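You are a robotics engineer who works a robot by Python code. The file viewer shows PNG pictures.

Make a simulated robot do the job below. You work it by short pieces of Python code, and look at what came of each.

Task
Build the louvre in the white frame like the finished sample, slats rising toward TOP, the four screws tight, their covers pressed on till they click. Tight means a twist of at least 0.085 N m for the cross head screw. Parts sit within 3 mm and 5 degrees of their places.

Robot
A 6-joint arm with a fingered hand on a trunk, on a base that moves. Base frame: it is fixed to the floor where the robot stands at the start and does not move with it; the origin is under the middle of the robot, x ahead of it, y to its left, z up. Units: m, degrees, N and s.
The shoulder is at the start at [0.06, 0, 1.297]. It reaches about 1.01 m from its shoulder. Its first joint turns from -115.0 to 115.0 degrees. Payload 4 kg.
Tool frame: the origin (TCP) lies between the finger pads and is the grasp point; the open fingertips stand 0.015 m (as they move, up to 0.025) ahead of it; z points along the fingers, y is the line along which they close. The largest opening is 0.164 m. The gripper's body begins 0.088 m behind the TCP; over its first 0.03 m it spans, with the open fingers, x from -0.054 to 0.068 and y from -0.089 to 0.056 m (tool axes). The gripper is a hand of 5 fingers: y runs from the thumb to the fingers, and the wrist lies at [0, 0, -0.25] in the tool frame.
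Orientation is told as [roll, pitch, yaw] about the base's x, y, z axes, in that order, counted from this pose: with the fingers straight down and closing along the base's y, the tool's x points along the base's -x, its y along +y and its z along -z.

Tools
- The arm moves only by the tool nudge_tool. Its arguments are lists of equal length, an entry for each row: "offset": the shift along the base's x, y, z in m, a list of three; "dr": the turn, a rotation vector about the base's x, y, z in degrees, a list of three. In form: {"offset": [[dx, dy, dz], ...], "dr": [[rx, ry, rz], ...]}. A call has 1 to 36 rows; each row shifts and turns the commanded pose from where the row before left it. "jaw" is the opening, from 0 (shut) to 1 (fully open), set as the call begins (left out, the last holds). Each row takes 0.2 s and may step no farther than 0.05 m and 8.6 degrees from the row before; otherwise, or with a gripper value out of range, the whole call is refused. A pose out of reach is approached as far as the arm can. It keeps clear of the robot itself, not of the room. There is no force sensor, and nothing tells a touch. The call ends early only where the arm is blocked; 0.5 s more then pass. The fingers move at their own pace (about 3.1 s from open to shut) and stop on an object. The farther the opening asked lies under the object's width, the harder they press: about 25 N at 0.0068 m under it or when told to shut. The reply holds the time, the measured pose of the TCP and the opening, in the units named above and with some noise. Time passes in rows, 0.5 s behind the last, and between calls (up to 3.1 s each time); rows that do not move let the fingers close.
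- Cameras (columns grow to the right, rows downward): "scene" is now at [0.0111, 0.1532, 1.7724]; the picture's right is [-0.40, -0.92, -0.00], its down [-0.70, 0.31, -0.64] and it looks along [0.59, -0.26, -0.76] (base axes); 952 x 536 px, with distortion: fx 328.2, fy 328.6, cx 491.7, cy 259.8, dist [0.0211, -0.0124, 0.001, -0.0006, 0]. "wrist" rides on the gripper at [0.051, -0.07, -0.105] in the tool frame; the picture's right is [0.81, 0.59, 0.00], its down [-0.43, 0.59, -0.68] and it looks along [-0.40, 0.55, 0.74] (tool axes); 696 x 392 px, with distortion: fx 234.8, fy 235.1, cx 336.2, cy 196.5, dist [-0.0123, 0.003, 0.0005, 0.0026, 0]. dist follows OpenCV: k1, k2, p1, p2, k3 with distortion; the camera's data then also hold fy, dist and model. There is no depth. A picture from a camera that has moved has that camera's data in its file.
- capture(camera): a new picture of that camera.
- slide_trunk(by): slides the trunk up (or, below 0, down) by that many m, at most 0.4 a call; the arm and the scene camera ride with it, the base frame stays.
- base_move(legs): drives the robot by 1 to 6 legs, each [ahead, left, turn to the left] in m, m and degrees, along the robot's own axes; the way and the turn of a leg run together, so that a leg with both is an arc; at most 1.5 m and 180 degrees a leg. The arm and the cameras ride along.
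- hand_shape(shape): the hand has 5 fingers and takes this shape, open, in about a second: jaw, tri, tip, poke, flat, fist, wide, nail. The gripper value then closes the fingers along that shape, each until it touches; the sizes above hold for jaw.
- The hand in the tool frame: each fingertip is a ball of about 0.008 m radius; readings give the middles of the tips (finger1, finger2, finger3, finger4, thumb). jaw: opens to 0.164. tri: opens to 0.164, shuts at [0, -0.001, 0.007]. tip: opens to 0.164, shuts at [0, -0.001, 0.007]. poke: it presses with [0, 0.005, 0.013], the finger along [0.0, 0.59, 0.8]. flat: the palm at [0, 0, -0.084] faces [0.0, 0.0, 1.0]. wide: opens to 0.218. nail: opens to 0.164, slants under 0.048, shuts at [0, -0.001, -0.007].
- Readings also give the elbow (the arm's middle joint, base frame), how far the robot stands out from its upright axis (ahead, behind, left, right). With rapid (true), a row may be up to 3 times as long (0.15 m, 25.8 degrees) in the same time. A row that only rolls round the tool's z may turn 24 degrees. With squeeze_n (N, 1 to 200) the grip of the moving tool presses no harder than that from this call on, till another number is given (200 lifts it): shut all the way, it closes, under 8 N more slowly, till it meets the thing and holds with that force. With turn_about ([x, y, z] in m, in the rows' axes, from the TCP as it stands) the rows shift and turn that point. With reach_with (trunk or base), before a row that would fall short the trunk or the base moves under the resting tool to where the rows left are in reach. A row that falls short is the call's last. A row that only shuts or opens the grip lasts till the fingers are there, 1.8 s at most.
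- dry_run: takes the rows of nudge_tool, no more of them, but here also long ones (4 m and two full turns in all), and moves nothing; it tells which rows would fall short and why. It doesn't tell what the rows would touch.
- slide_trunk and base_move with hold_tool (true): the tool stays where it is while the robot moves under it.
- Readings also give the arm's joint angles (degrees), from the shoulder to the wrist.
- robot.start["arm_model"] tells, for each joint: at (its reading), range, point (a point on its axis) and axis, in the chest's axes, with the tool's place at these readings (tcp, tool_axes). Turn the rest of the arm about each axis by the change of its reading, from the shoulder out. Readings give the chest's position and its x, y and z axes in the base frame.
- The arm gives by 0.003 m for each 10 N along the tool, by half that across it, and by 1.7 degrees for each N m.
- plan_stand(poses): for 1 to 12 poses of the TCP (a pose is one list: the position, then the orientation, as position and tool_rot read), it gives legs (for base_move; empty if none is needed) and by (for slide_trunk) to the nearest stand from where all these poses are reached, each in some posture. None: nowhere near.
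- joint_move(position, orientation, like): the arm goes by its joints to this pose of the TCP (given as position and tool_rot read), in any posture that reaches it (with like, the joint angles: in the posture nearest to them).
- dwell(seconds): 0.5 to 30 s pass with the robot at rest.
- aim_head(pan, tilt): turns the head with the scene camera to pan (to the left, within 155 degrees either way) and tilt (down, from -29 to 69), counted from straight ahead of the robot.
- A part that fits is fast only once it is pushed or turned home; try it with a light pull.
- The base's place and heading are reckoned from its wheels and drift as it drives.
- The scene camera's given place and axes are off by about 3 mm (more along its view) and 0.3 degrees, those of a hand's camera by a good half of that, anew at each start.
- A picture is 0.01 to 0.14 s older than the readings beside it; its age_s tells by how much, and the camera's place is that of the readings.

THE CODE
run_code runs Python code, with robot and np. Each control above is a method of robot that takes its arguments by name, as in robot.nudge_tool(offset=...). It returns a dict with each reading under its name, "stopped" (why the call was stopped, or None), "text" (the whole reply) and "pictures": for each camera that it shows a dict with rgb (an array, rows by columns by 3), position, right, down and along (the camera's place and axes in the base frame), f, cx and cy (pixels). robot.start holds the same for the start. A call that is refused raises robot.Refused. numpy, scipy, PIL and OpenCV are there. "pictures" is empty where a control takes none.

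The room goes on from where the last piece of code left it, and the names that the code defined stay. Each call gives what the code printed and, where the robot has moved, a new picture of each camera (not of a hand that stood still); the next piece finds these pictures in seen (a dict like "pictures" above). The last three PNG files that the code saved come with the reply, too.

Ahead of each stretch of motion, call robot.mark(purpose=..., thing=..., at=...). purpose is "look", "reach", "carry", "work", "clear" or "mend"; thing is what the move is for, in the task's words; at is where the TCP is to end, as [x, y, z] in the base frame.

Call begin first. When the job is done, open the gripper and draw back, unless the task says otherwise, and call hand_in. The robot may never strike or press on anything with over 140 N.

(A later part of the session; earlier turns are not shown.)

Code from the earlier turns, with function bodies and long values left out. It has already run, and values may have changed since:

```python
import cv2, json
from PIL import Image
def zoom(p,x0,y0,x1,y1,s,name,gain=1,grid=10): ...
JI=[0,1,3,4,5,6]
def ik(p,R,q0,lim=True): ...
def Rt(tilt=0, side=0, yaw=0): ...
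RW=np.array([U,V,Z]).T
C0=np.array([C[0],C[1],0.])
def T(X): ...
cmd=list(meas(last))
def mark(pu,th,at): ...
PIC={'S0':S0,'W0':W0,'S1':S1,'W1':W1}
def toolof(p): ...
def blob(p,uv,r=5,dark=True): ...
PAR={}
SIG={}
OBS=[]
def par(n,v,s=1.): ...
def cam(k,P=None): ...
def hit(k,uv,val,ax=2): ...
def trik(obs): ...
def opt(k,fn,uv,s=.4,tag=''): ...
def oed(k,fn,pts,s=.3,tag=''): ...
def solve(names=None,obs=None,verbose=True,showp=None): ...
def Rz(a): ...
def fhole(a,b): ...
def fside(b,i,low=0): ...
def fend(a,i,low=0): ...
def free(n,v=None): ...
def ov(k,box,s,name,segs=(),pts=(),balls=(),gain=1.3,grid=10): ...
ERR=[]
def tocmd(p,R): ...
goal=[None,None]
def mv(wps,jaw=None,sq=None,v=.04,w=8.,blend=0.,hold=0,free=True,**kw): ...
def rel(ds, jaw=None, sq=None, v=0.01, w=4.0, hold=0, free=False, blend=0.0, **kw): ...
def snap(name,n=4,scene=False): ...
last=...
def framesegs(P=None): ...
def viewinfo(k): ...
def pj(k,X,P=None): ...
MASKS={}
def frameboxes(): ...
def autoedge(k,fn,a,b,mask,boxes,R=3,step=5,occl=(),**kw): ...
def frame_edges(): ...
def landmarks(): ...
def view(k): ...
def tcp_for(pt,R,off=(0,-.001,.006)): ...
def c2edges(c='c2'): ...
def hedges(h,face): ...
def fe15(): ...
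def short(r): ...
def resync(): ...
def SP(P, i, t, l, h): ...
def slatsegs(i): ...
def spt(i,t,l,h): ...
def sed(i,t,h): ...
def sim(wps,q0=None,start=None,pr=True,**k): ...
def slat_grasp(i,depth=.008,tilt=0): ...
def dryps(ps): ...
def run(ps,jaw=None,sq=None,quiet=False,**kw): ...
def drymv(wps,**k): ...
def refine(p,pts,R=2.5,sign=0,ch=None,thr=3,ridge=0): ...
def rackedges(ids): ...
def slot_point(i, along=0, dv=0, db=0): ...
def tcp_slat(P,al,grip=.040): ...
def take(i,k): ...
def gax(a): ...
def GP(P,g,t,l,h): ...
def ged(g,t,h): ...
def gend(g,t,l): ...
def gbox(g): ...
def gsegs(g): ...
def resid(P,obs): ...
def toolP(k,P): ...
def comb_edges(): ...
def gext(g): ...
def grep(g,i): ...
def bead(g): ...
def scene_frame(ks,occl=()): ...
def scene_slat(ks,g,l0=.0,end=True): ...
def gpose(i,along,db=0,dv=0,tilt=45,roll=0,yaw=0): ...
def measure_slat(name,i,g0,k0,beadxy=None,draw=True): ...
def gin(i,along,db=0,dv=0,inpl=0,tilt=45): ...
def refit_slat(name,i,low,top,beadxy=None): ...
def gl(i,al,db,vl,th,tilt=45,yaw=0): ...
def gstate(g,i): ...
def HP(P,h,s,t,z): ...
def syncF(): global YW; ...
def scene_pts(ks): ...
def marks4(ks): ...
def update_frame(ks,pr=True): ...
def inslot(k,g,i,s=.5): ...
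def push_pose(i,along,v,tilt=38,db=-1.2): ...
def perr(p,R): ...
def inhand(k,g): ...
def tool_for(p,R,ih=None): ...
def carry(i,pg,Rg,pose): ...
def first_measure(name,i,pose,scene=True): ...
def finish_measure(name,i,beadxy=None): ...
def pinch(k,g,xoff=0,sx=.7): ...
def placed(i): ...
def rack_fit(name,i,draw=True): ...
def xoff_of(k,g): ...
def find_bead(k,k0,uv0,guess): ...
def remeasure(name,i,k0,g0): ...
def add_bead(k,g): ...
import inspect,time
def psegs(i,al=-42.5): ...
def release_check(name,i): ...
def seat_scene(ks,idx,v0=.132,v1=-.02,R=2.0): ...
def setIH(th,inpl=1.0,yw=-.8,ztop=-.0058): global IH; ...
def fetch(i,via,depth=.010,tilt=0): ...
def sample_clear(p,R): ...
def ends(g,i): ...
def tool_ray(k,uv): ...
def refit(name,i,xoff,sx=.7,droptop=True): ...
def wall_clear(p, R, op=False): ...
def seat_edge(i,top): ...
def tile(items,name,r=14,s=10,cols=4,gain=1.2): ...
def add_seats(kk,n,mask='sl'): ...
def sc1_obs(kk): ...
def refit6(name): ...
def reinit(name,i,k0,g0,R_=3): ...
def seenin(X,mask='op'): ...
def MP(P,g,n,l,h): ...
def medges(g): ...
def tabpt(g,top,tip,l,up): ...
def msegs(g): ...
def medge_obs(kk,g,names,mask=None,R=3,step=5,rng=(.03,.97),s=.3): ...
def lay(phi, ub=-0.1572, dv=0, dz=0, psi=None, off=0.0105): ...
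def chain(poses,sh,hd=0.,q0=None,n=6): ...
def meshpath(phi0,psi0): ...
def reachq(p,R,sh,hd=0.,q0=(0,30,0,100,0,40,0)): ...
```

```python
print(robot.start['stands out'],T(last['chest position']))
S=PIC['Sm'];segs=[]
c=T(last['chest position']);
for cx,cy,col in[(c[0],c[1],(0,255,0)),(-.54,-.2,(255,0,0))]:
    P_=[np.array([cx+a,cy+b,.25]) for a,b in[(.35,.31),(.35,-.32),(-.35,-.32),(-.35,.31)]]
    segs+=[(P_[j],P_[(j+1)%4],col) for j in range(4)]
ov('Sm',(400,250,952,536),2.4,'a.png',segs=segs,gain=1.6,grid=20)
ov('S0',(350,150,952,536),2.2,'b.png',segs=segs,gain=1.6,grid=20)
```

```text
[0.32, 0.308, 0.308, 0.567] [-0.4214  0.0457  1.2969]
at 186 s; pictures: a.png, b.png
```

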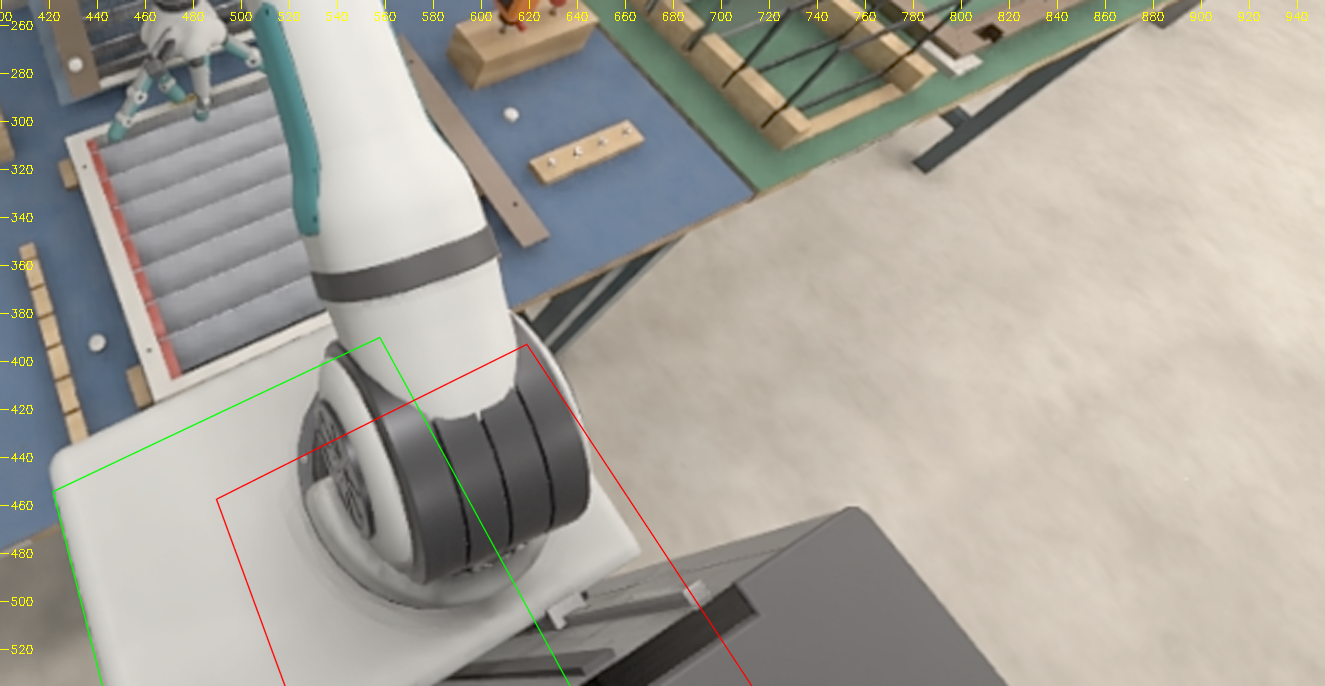

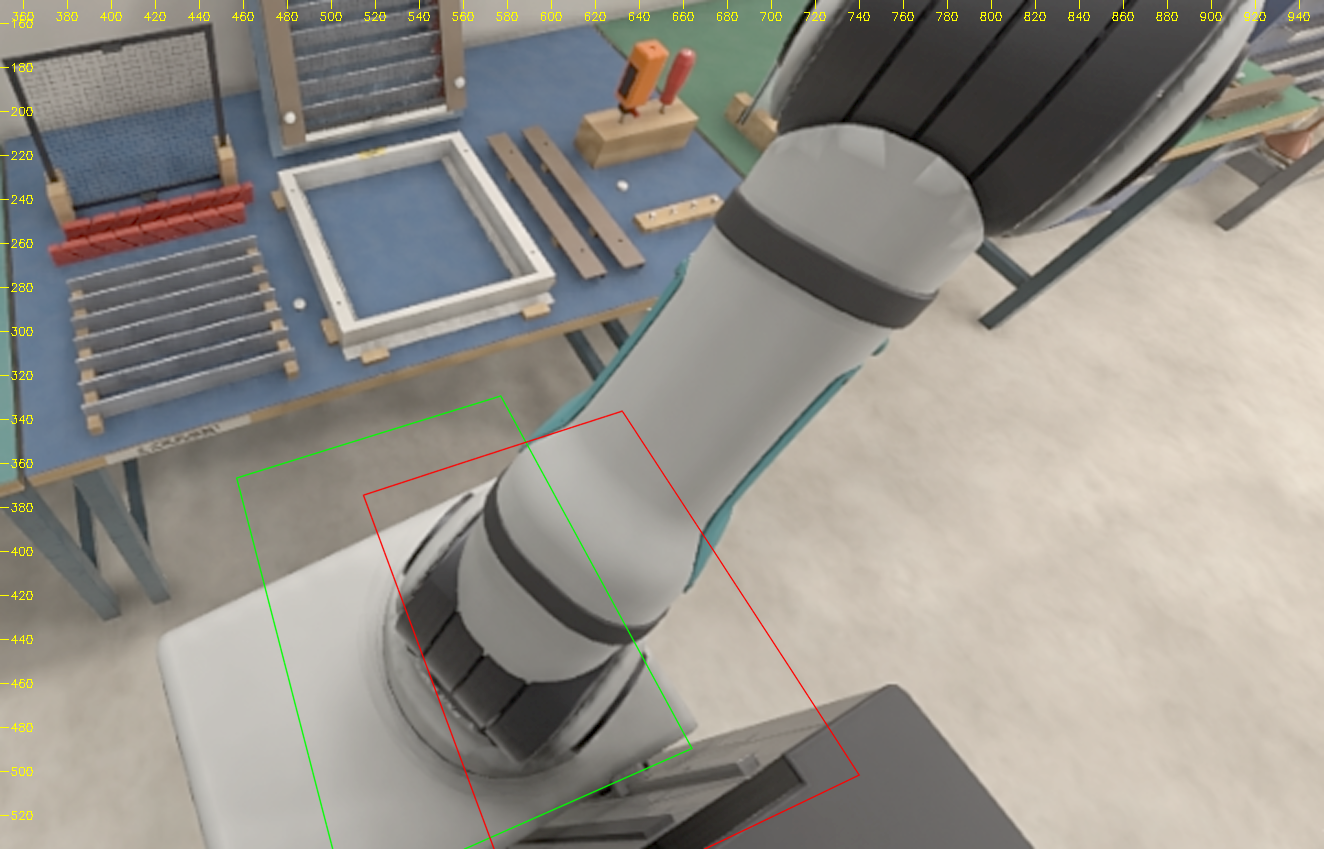

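```python
mark('clear','slat 7',(.11,.04,1.08))
mv([(goal[0]+[-.004,0,.035],goal[1]),((.11,.04,1.08),Rt(-10,0,0))],v=[.02,.04],blend=.7,hold=0)
c0=T(last['chest position']);Rc=RW.T@np.array(last['chest axes']).T
d=np.array([-.54,-.20,0])-[c0[0],c0[1],0];dl=Rc.T@d;print(dl)
mark('reach','mesh screen',np.array([.11,.04,1.003])+d)
r=robot.base_move(legs=[[float(dl[0]),float(dl[1]),0.]]);print(r['text'][:400])
r=robot.slide_trunk(by=-.077);print(r['text'][:900]);last=r
```

```text
t 188.3 p [0.1072 0.0409 1.0801] off mm [-2.8  0.9  0.1] deg [-0.1  -0.15 -0.13] w 0.0351 stop None
[-0.1197 -0.2445 -0.0003]
clock: 190.5
position: [0.6395, -0.5037, 1.0796]
tool_rot: [10.0, 0.0, -96.1]
gripper_width: 0.0351
shape: tri
fingertips: [[0.1127, -0.0363, -0.0104], [0.0138, 0.0201, 0.0059], [-0.0147, 0.0207, 0.0067], [-0.1116, -0.0363, -0.011], [0.0005, -0.0249, 0.0053]]
joint angles: [1.0, 18.0, 0.0, 123.8, 0.2, 28.1, -0.6]
elbow: [0.3157, -0.4661, 1.6209]
trunk travel left (down, up): [-0.825, 0.165]
robot 
clock: 192.0
position: [0.6377, -0.5041, 1.0033]
tool_rot: [10.0, 0.0, -96.1]
gripper_width: 0.0351
shape: tri
fingertips: [[0.1127, -0.0363, -0.0104], [0.0138, 0.0201, 0.0059], [-0.0147, 0.0207, 0.0067], [-0.1116, -0.0363, -0.011], [0.0005, -0.0249, 0.0053]]
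joint angles: [0.9, 17.9, 0.0, 123.9, 0.2, 28.1, -0.5]
elbow: [0.3125, -0.4707, 1.5419]
trunk travel left (down, up): [-0.748, 0.242]
robot x, y, heading: [0.1133, -0.4504, -5.5]
stands out: [0.585, 0.333, 0.308, 0.308]
chest position: [0.1117, -0.4483, 1.2206]
chest axes: [[0.9954, -0.0954, -0.0011], [0.0954, 0.9954, -0.0008], [0.0012, 0.0007, 1.0]]
head pan, tilt: [-23.6, 49.9]
at 192 s; pictures: scene, wrist
```

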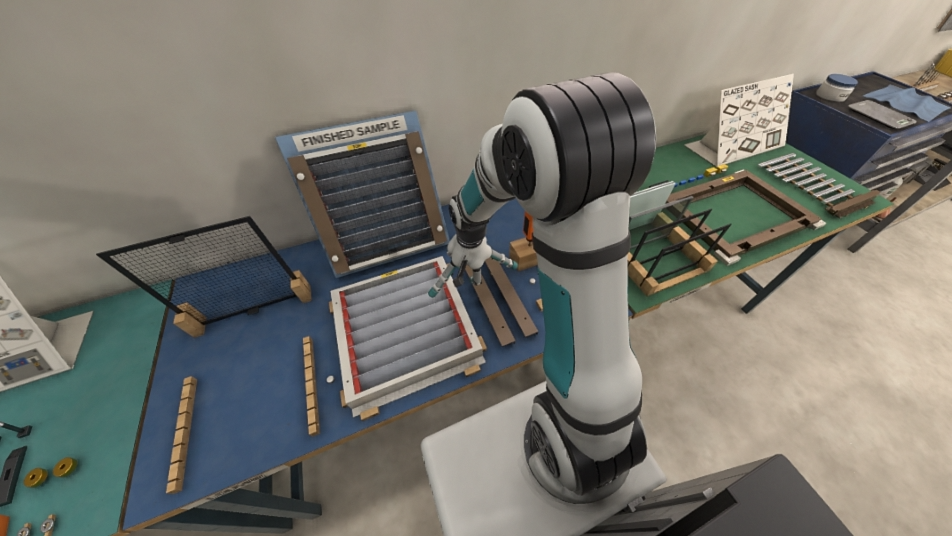

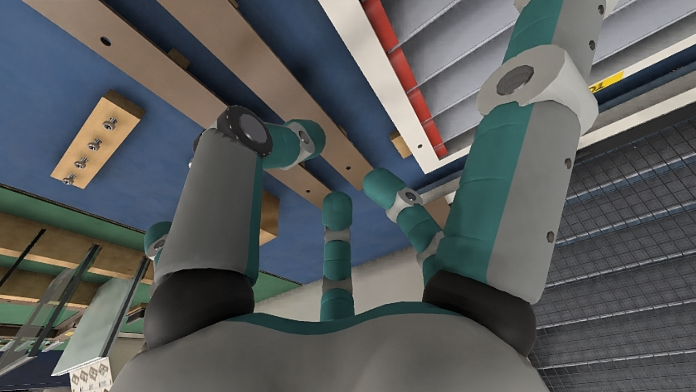

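```python
for kk in PIC: cam(kk)
RW_old,C0_old=RW.copy(),C0.copy()
snap('67',n=10,scene=True)
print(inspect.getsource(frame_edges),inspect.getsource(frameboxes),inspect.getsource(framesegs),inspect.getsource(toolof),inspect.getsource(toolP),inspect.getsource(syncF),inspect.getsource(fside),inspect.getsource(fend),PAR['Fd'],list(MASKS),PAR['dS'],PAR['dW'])
pts=[f(PAR) for f,t in landmarks()]
ov('S67',(310,230,560,430),5,'a.png',segs=framesegs()+[seat_edge(j,1)(PAR) for j in range(7)],pts=pts,gain=1.1)
ov('W67',(0,0,696,260),2,'b.png',segs=framesegs(),pts=pts+[PAR['sc1']],gain=1.1,grid=20)
```

```text
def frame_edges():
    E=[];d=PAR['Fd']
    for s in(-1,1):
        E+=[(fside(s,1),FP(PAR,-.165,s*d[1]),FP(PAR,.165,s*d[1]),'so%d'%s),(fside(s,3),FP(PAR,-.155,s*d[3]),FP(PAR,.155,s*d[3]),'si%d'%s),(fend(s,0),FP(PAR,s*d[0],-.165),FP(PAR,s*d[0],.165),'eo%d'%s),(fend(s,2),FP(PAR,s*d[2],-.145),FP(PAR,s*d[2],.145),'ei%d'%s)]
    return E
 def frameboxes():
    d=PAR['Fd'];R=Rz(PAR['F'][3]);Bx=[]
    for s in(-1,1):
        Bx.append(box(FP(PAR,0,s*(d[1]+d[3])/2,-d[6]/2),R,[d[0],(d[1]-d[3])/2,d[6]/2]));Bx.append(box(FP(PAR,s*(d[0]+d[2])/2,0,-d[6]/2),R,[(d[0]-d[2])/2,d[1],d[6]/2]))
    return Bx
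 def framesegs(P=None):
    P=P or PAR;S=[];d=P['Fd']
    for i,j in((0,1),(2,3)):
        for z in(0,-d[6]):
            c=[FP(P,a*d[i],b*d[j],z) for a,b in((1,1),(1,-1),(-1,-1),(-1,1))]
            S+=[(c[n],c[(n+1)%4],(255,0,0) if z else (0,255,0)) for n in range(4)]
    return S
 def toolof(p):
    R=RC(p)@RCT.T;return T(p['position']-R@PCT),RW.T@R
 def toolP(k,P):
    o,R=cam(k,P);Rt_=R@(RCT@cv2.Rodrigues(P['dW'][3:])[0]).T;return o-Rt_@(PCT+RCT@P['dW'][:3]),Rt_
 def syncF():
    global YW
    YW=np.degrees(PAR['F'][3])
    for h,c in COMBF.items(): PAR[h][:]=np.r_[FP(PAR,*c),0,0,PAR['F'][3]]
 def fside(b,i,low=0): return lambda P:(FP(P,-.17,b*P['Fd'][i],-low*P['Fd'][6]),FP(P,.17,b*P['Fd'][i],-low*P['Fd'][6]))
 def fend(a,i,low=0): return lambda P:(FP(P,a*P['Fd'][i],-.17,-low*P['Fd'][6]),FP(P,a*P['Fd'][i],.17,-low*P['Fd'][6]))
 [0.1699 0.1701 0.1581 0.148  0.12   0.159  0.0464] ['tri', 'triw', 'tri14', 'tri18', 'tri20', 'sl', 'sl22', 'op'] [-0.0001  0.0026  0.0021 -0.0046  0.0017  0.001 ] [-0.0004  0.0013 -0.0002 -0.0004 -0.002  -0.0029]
at 192 s; pictures: a.png, b.png
```

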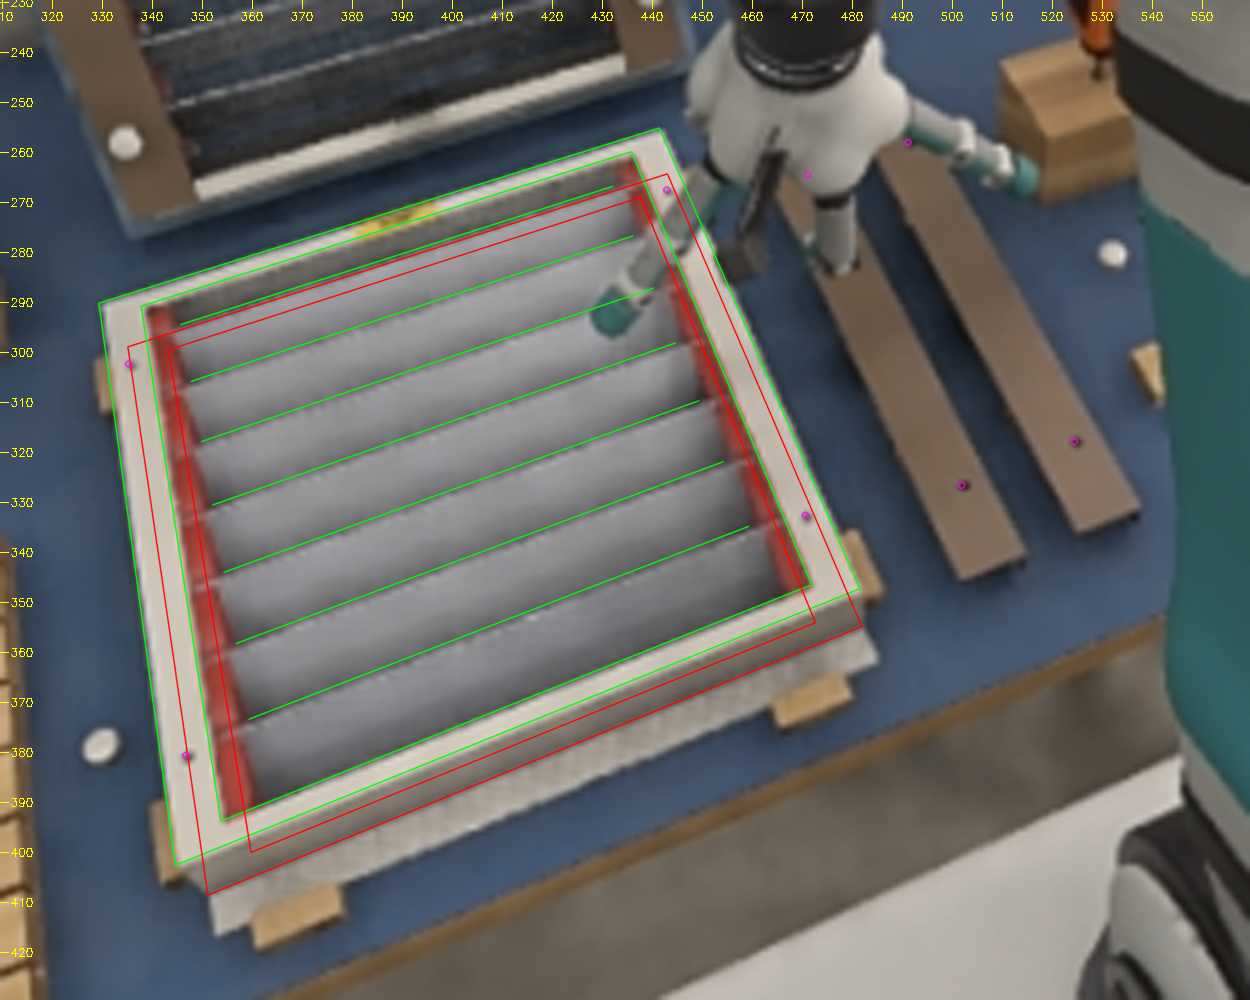

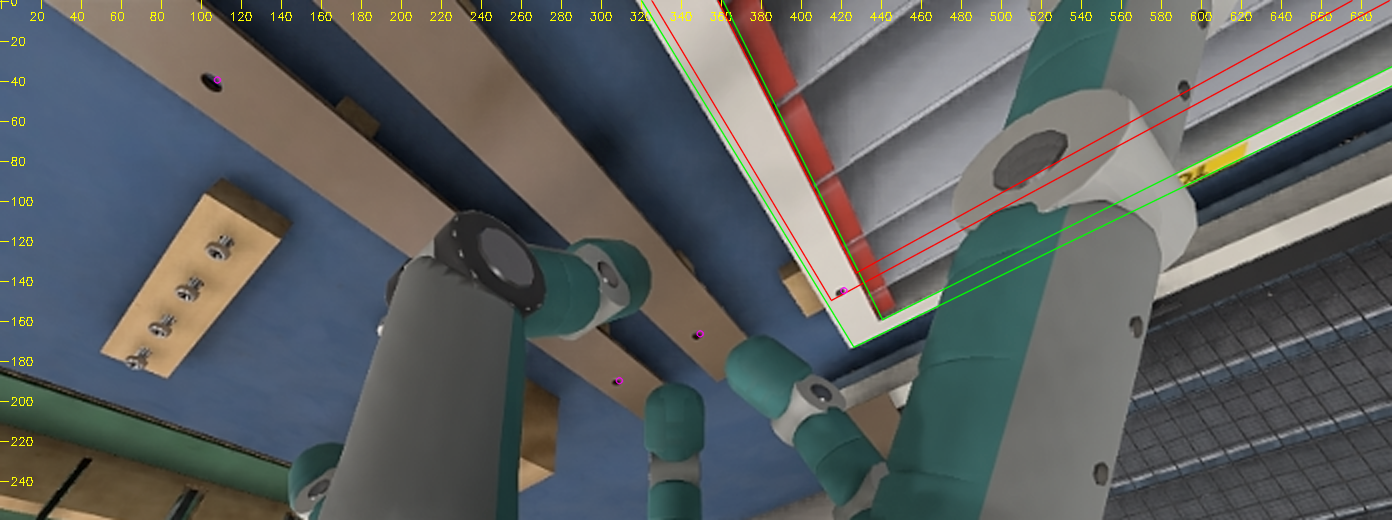

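```python
_cam0=cam
ODO=set(['W67','S67']);par('odo',np.zeros(4),[.01,.01,.0007,.01])
def cam(k,P=None):
    o,R=_cam0(k,P)
    if k in ODO:
        b=(P or PAR)['odo'];Q=Rz(b[3]);o=Q@o+b[:3];R=Q@R
    return o,R
def handmask(kk,grow=2):
    im=PIC[kk]['rgb'];m=np.zeros(im.shape[:2],np.uint8);return m
m67=np.zeros((392,696),np.uint8)
for poly in [[(140,392),(143,225),(190,160),(215,105),(270,105),(330,115),(330,165),(268,175),(262,320),(318,320),(318,188),(356,188),(356,165),(400,165),(445,225),(470,100),(510,0),(610,0),(602,125),(545,305),(545,392)]]: cv2.fillPoly(m67,[np.array(poly,np.int32)],1)
MASKS['t21']=m67>0
OBS[:]=[o for o in OBS if o[1] not in ODO];view('W67');view('S67');SIG['vS67']=(np.zeros(6),np.r_[[.001]*3,np.radians([.08]*3)])
for kk,nm,uv in[('W67','s2n',(105.3,40.7)),('W67','s2f',(307.5,190.5)),('W67','s1f',(347.8,167.3)),('S67','s1n',(502.3,326.5)),('S67','s2n',(524.7,317.8))]:
    opt(kk,free(nm),blob(PIC[kk],uv,7 if nm=='s2n' and kk[0]=='W' else 3),.3 if kk[0]=='W' else .15,'@'+nm)
opt('W67',fhole(1,-1),blob(PIC['W67'],(419.5,145.3),4),.3,'@h')
for ab in((1,1),(-1,1),(-1,-1),(1,-1)):
    uv=pj('S67',fhole(*ab)(PAR))[0];b=np.array(blob(PIC['S67'],uv,3));print(ab,b-uv);opt('S67',fhole(*ab),b,.15,'hole')
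ms=np.zeros((536,952),np.uint8);cv2.fillPoly(ms,[np.array([(425,300),(425,285),(450,255),(470,255),(470,290),(445,300)],np.int32)],1)
for it in range(2):
    OBS[:]=[o for o in OBS if not(o[1] in ODO and o[5].startswith('e_'))]
    for fn,a,b,t in frame_edges():
        q=autoedge('W67',fn,a,b,MASKS['t21'],frameboxes(),4 if it==0 else 2)
        if len(q)>3: oed('W67',fn,q,.3,'e_'+t)
        if t in('so1','so-1','eo1','ei-1','si1'):
            q=autoedge('S67',fn,a,b,ms>0,[],1.5,step=3)
            if len(q)>3: oed('S67',fn,q,.25,'e_'+t)
    obs=[o for o in OBS if o[1] in ODO];solve(['odo','vW67','vS67'],obs,verbose=it==1)
print([(o[1],o[5],np.round(np.mean(r),2)) for o,r in zip(obs,resid(PAR,obs))])
```

```text
(1, 1) [0.6206 0.3356]
(-1, 1) [0.622  0.4132]
(-1, -1) [0.4312 0.5645]
(1, -1) [2.2818 1.8684]
odo [-0.1  1.3 -0.2  1.5] +- [1.  1.  0.6 1.4]
vW67 [-0.  -0.8  0.5 -0.3  2.   1.5] +- [1.  0.8 0.8 1.6 1.7 1.1]
vS67 [ 0.  -0.2 -0.1  1.5 -0.5  0.8] +- [0.9 0.8 0.7 1.  1.  1.2]
S67 hole [-1.6 -1.4]
[('W67', '@s2n', np.float64(-0.19)), ('W67', '@s2f', np.float64(0.07)), ('W67', '@s1f', np.float64(-0.01)), ('S67', '@s1n', np.float64(0.21)), ('S67', '@s2n', np.float64(0.19)), ('W67', '@h', np.float64(0.29)), ('S67', 'hole', np.float64(0.07)), ('S67', 'hole', np.float64(-0.0)), ('S67', 'hole', np.float64(0.03)), ('S67', 'hole', np.float64(-1.54)), ('W67', 'e_so-1', np.float64(-0.2)), ('S67', 'e_so-1', np.float64(-0.03)), ('W67', 'e_si-1', np.float64(0.0)), ('S67', 'e_ei-1', np.float64(-0.07)), ('S67', 'e_so1', np.float64(-0.13)), ('S67', 'e_si1', np.float64(0.08)), ('W67', 'e_eo1', np.float64(0.12)), ('S67', 'e_eo1', np.float64(0.08)), ('W67', 'e_ei1', np.float64(-0.15))]
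at 192 s; pictures: none, as the robot has not moved
```

```python
b=PAR['odo'].copy();Q=Rz(b[3]);RW=RW@Q.T;C0=C0-RW@b[:3]
for kk in ODO: PIC[kk].pop('_R');PIC[kk].pop('_o')
ODO.clear();OBS[:]=[o for o in OBS if not(o[1]=='S67' and o[5]=='hole' and np.abs(resid(PAR,[o])[0]).max()>1)]
p,R=viewinfo('W67');p2,R2=toolof(PIC['W67']);print(p,p2)
goal[0],goal[1]=p2,R2;cmd[0],cmd[1]=tocmd(p2,R2);PIC['W67']['cmd']=(cmd[0].copy(),cmd[1].copy())
Rp=Rt(-87,0,np.degrees(PAR['m0'][5]));ptab=tabpt('m0',1,0,0,0)(PAR)+[-.0098,0,0];pp=tcp_for(ptab,Rp,(0,0,.0062));print(pp)
mark('reach','mesh screen',pp)
wp=[((.0,-.12,1.05),Rt(-22,0,0)),((.07,.2,1.14),Rt(-65,0,0)),(pp-[.06,.01,0],Rp),(pp-[.035,0,0],Rp)]
drymv(wp,v=[.04,.045,.04,.02],blend=.8)
mv(wp,v=[.04,.045,.04,.02],blend=.8,hold=2,jaw=.15)
snap('68',n=6,scene=True);view('W68')
ov('W68',(0,0,696,392),2,'a.png',segs=msegs('m0'),grid=20)
```

```text
[-0.0098 -0.2033  1.0033] [-0.0099 -0.2037  1.0042]
[0.2027 0.3911 1.1577]
rows 18 maxerr 0.0 min [ -57.   10.   52. -106.   16.   -0.] max [  1.  66. 129.   0.  61. 132.] step [ 6.  7. 11. 22.  6. 26.] end [ -56.   66.   52. -104.   59.  121.]
every row is in reach
t 196.6 p [0.1662 0.3897 1.1557] off mm [-1.4 -1.4 -2. ] deg [-0.1   0.05 -0.22] w 0.0251 stop None
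at 197 s; pictures: scene, wrist, a.png
```

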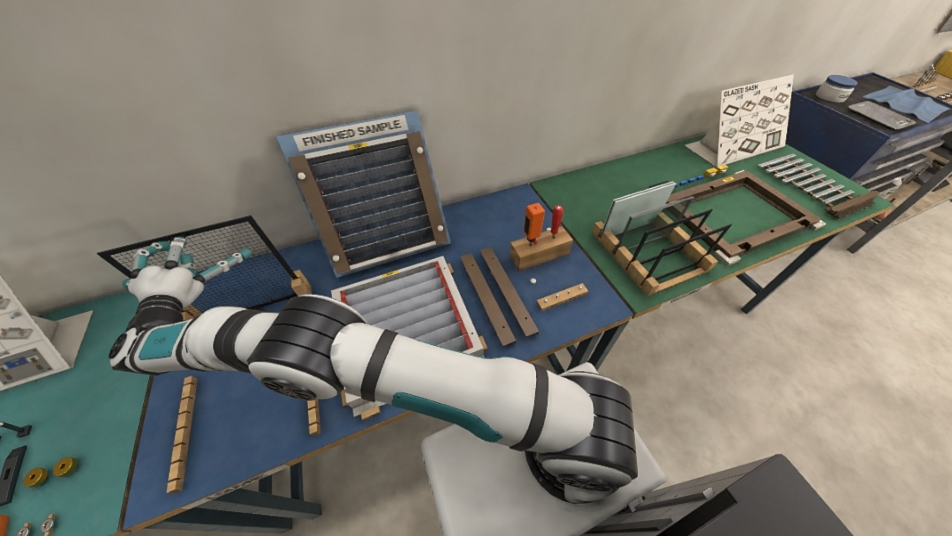

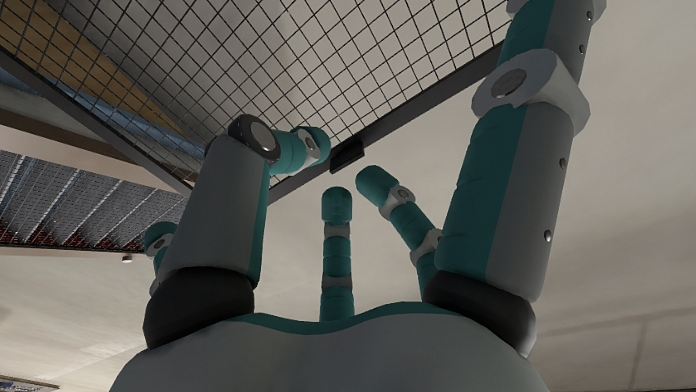

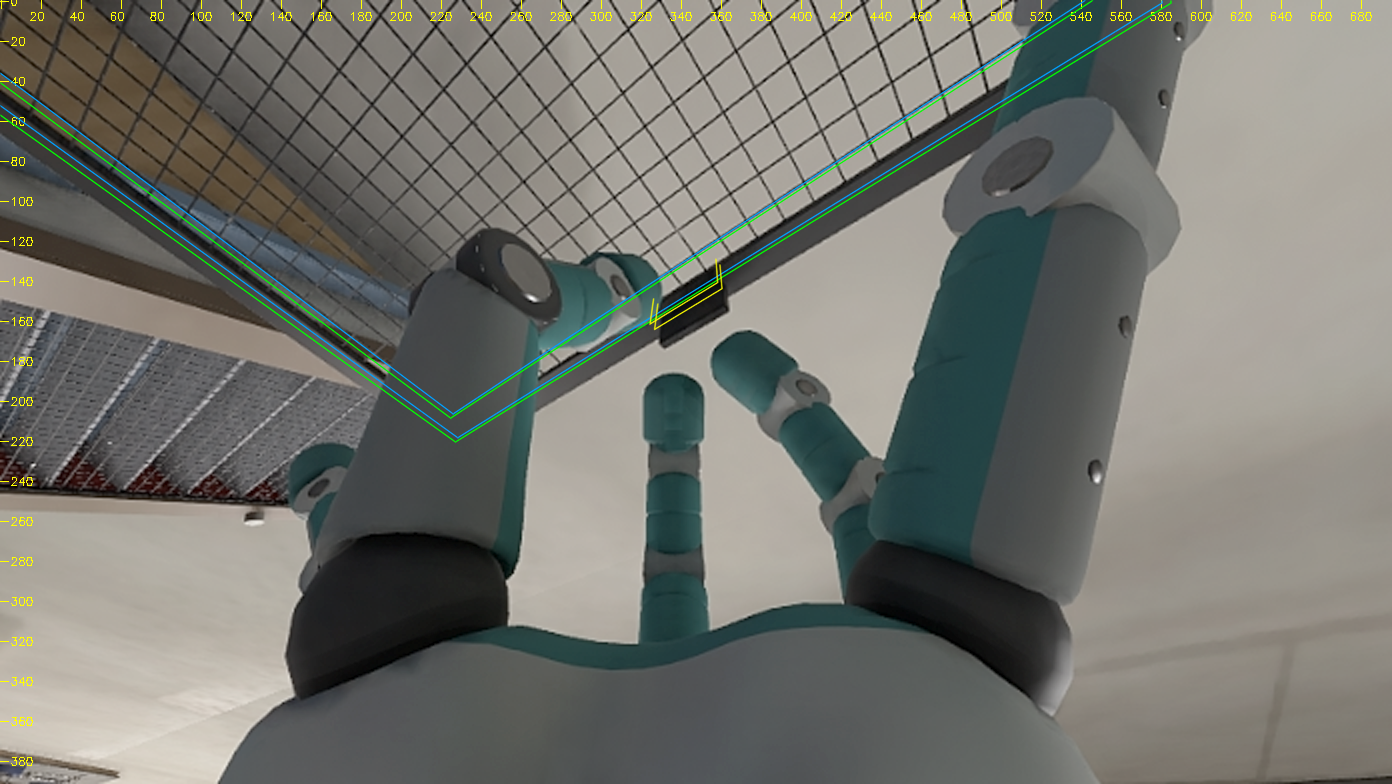

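```python
zoom(PIC['W68'],315,120,385,190,14,'a.png',gain=2.2,grid=5)
zoom(PIC['S68'],90,205,270,320,7,'b.png',gain=1.4)
ov('S67',(90,205,320,345),5.5,'c.png',segs=msegs('m0'))
```

```text
at 197 s; pictures: a.png, b.png, c.png
```

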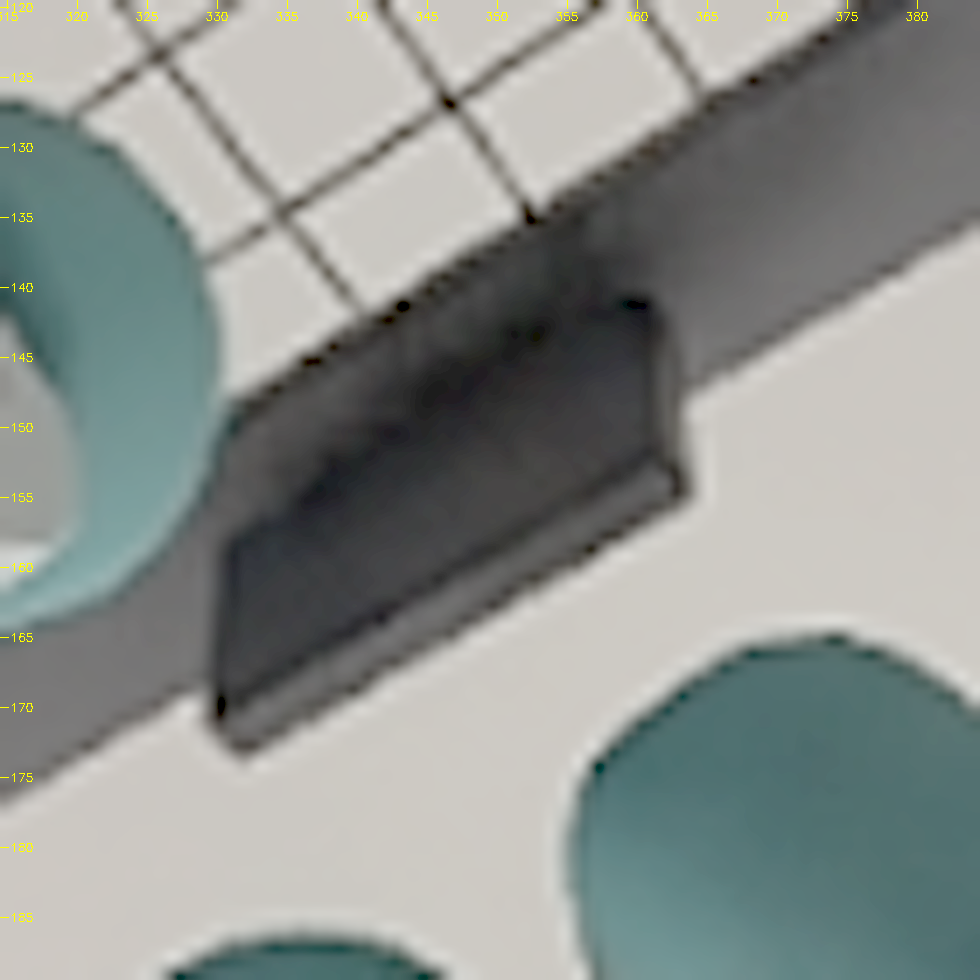

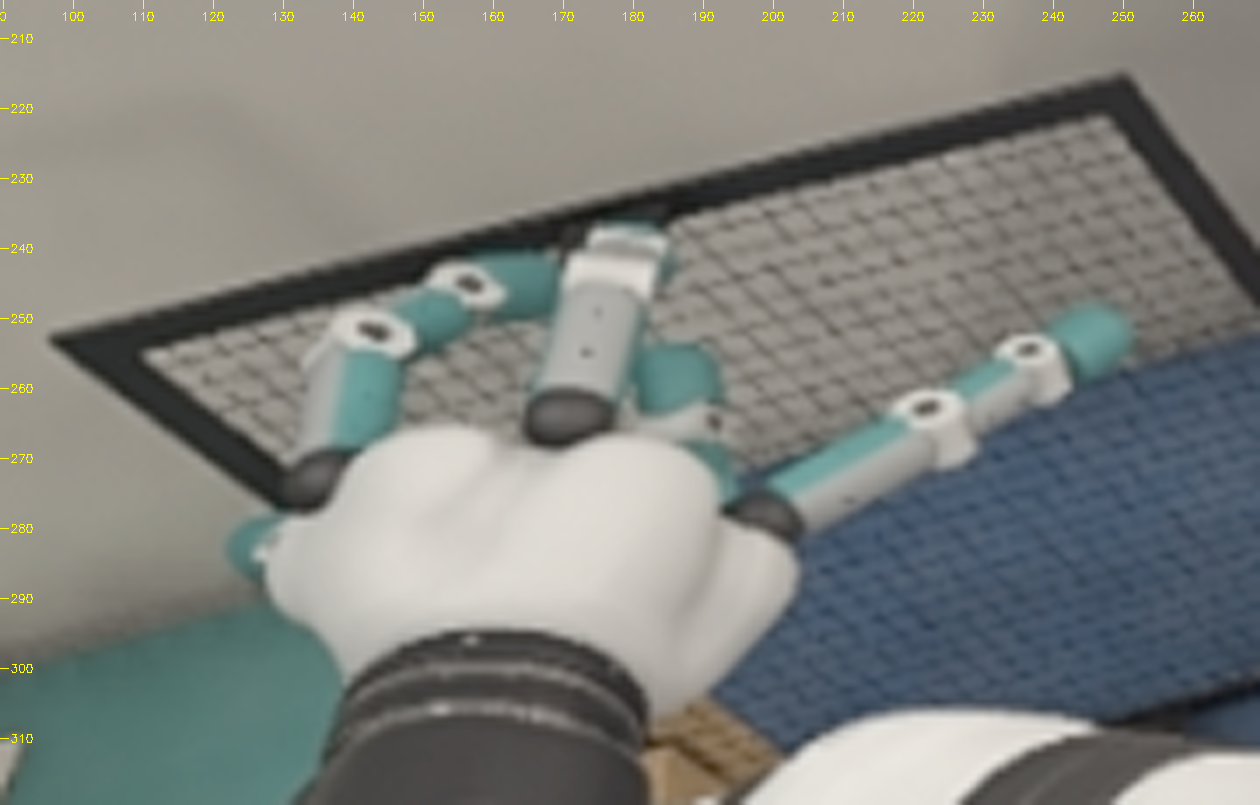

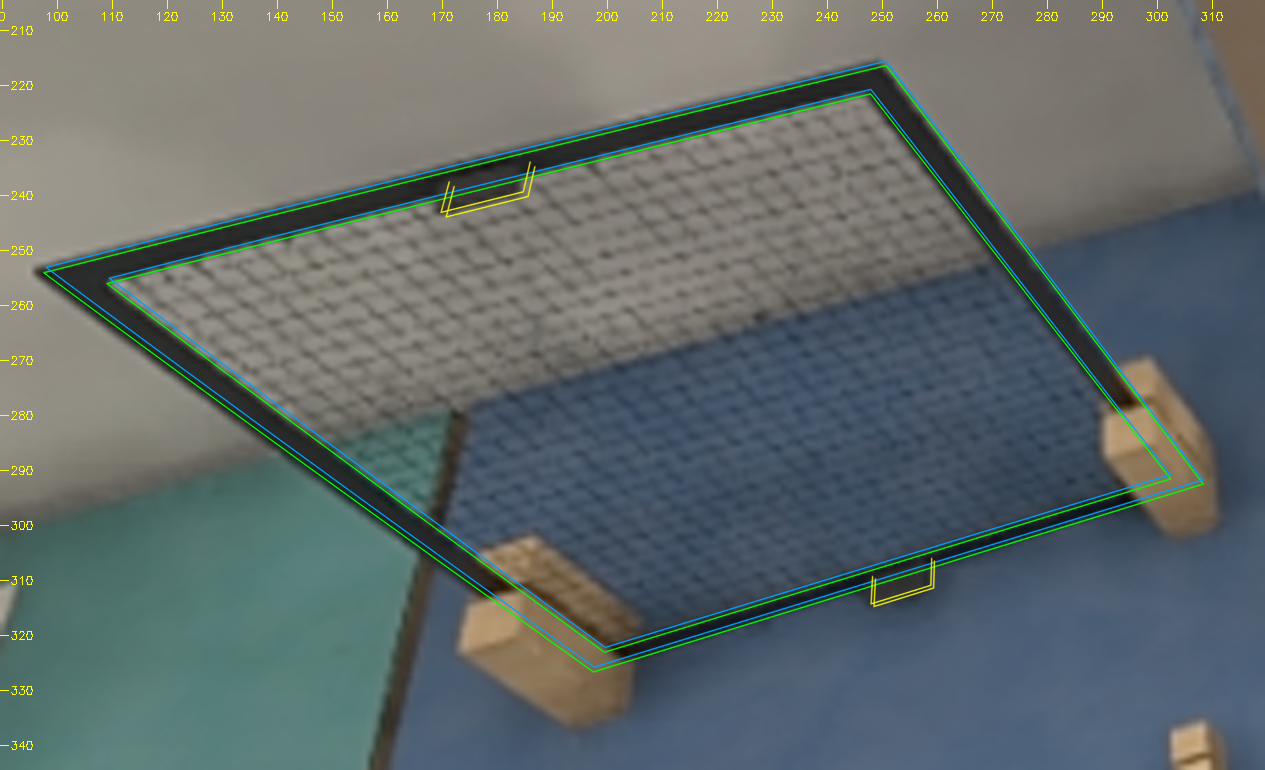

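```python
g='m0';kk='W68'
OBS[:]=[o for o in OBS if not(o[5].startswith('m') and o[1] in('W68','S67'))]
opt(kk,tabpt(g,1,1,1,1),(364.0,155.0),.4,'mt');opt(kk,tabpt(g,1,1,-1,1),(331.6,174.0),.4,'mt');opt(kk,tabpt(g,1,1,-1,-1),(329.2,170.9),.4,'mt');opt(kk,tabpt(g,1,1,1,-1),(361.4,152.0),.5,'mt')
opt(kk,tabpt(g,1,0,1,-1),(360.6,140.0),.8,'mt');opt(kk,tabpt(g,1,0,-1,-1),(330.6,158.0),.8,'mt')
E=medges(g)
def line_obs(kk,fn,a,b,tag,R=2.5,s=.3):
    n=int(np.hypot(b[0]-a[0],b[1]-a[1])/5)+2;q=refine(PIC[kk],np.linspace(a,b,n),R);oed(kk,fn,q,s,tag);return len(q)
print(line_obs(kk,E['Tof'],(367,145.3),(488,75),'mTof'),line_obs(kk,E['Tof'],(272,203),(326,170.3),'mTof'),line_obs(kk,E['Tib'],(335,146),(498,45.5),'mTib'),line_obs(kk,E['Rof'],(3,67.5),(108,146),'mRof'),line_obs(kk,E['Rib'],(3,44),(150,158),'mRib'))
medge_obs('S67',g,['Tob',('Tif',(.05,.4)),('Tif',(.6,.95)),('Lof',(.55,.97)),('Lib',(.55,.95)),('Rob',(.4,.97)),('Rif',(.4,.95)),('Bof',(.15,.42)),('Bof',(.58,.88))],R=2,step=3,s=.25)
obs=[o for o in OBS if o[5].startswith('m')]
solve(['m0','md','vSm','vW13','vW49','vW55','vW61','vW43','vW68','vS67'],obs+[o for o in OBS if o[1]=='S67' and o[5][0]!='m'],showp=['m0','md','vW68','vS67','vSm'])
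p,R=viewinfo(kk);print('tab root',tabpt(g,1,0,0,0)(PAR),'in tool',np.round(R.T@(tabpt(g,1,0,0,0)(PAR)-p)*1e3,1),'tool vs cmd',np.round((p-cmd[0])*1e3,1))
ov('W68',(0,0,696,260),2,'a.png',segs=msegs('m0'),grid=20)
```

```text
29 14 36 27 38
m0 [217.7 391.1 849.4   0.1  -6.7  -6.4] +- [0.5 0.3 0.4 1.1 2.1 1.6]
md [146.8 317.3  12.6   3.2  13.6  17.8   5.7   2.9] +- [0.2 0.6 0.1 0.2 0.1 0.3 0.2 0.3]
vSm [-0.   0.1 -0.  -0.1 -0.1 -0.1] +- [0.3 0.3 0.3 0.4 0.4 0.6]
vW68 [-1.  -3.4  0.4  0.4  0.8  2.4] +- [0.4 0.7 0.7 1.9 1.8 1.6]
vS67 [-0.3 -1.   0.2  0.1  0.2  1.6] +- [0.7 0.7 0.5 0.8 0.7 0.5]
W13 mt [ 0.6 -0.5]
tab root [0.2156 0.3911 1.161 ] in tool [ 1.2 10.2 46.4] tool vs cmd [ 0.6 -0.8 -3.8]
at 197 s; pictures: a.png
```

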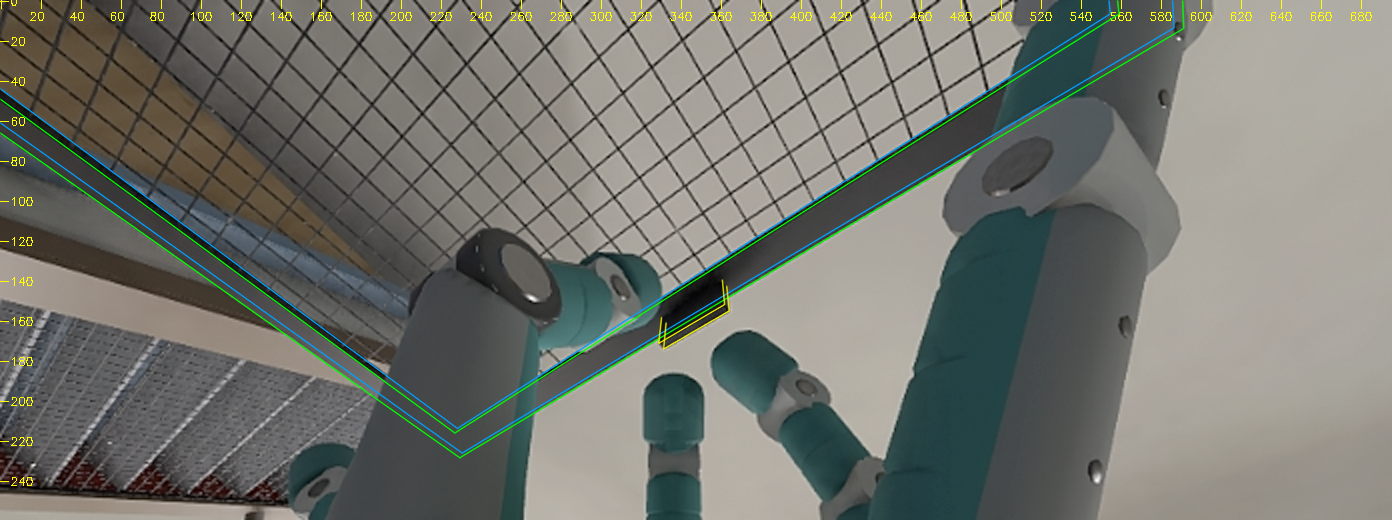

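```python
d=R@np.array([.0012,.0102,.0304]);d1=R@np.array([.0011,.0095,.010])
rel([(d1,None),(d-d1,None)],v=.008,hold=1,blend=.6)
snap('69',n=6,scene=True);view('W69');PAR['vW69']=PAR['vW68'].copy()
ov('W69',(200,60,500,260),4,'a.png',segs=msegs('m0'),grid=20,gain=1.8)
```

```text
t 198.1 p [0.1987 0.3919 1.1633] off mm [ 0.1 -0.2 -3. ] deg [-0.17  0.13 -0.24] w 0.0251 stop None
at 198 s; pictures: scene, wrist, a.png
```

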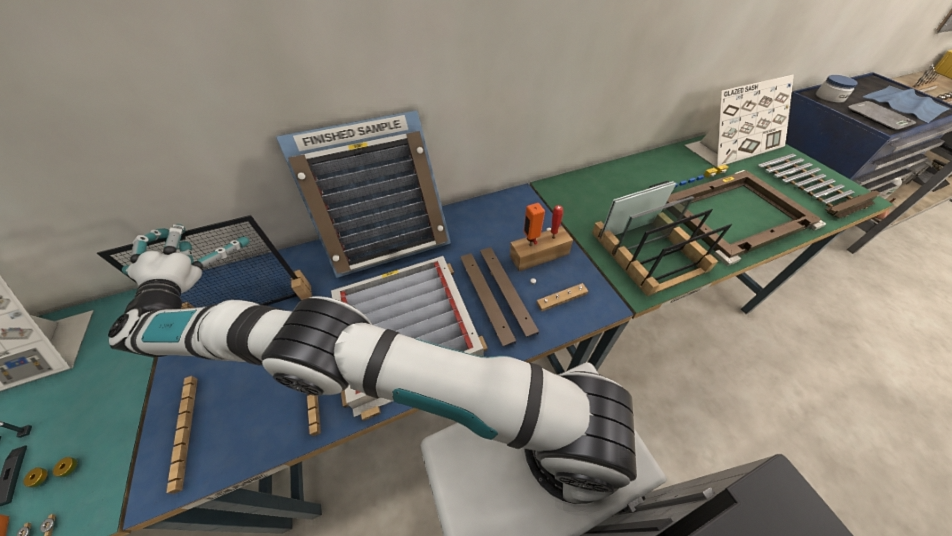

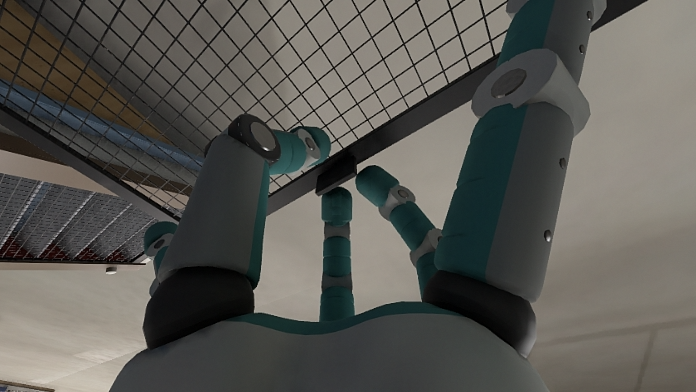

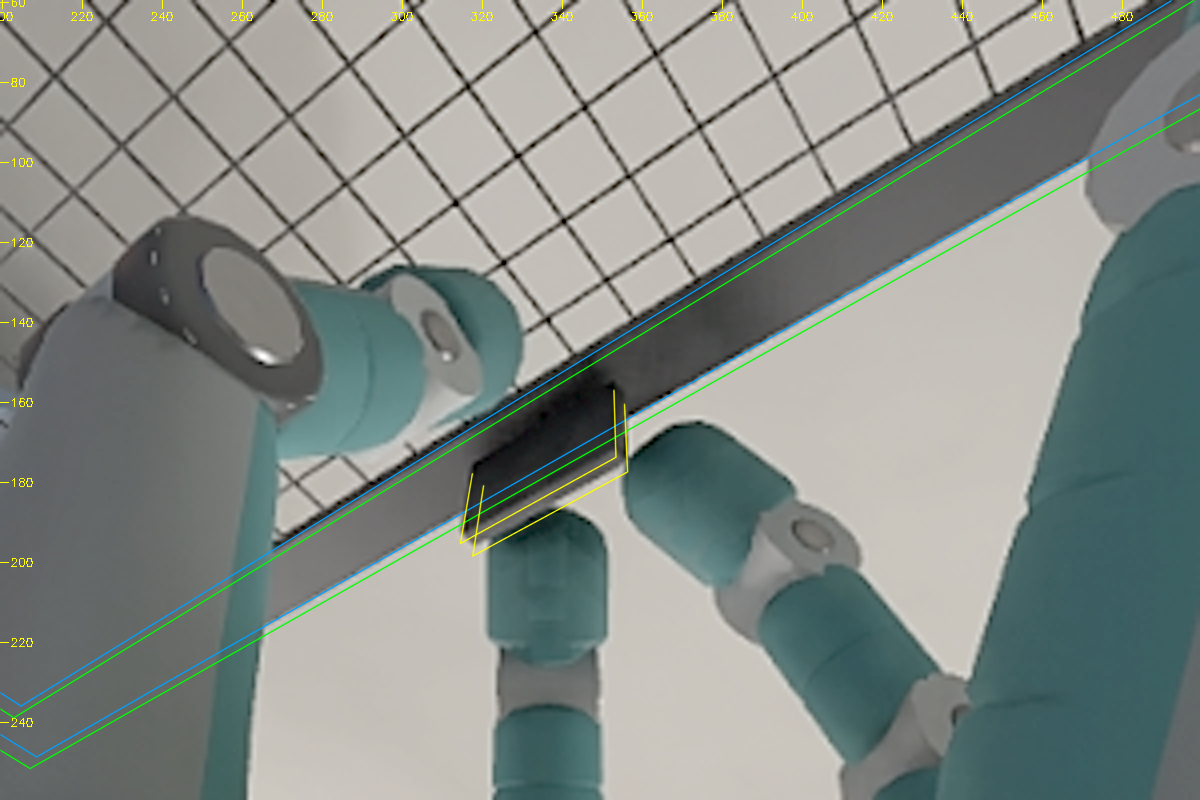

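```python
def rectify(kk,g,n=.0015,l=(-.16,.16),h=(.15,.33),res=.0003):
    L,Hh=np.meshgrid(np.arange(l[1],l[0],-res),np.arange(h[1],h[0],-res));a=PAR[g];X=a[:3]+np.stack([np.full(L.shape,n),L,Hh],-1).reshape(-1,3)@gax(a).T
    uv=pj(kk,X).reshape(*L.shape,2).astype(np.float32);return cv2.remap(PIC[kk]['rgb'],uv[...,0],uv[...,1],cv2.INTER_LINEAR),L[0],Hh[:,0]
im,L,Hh=rectify('W68','m0');Image.fromarray((255*(im/255.)**.7).astype(np.uint8)).save('a.png')
gr=im.astype(float).mean(2)
from scipy.signal import find_peaks
r0=(Hh<.297)&(Hh>.285);pr=gr[r0].mean(0);pk=find_peaks(-pr,prominence=8,distance=20)[0];print(np.round(L[pk]*1e3,1))
c0_=(L<.0)&(L>-.04);c0_=(L<.012)&(L>-.012);pr=gr[:,c0_].mean(1);pk=find_peaks(-pr,prominence=8,distance=20)[0];print(np.round((PAR['md'][1]-Hh[pk])*1e3,1))
```

```text
[104.2  94.   83.5  73.   62.5  52.   41.8  31.3  20.8  10.3  -0.2 -14.  -26.6]
[  5.9  20.3  30.5  41.   51.5  62.   72.5  82.7  93.2 103.7 114.2]
at 198 s; pictures: a.png
```

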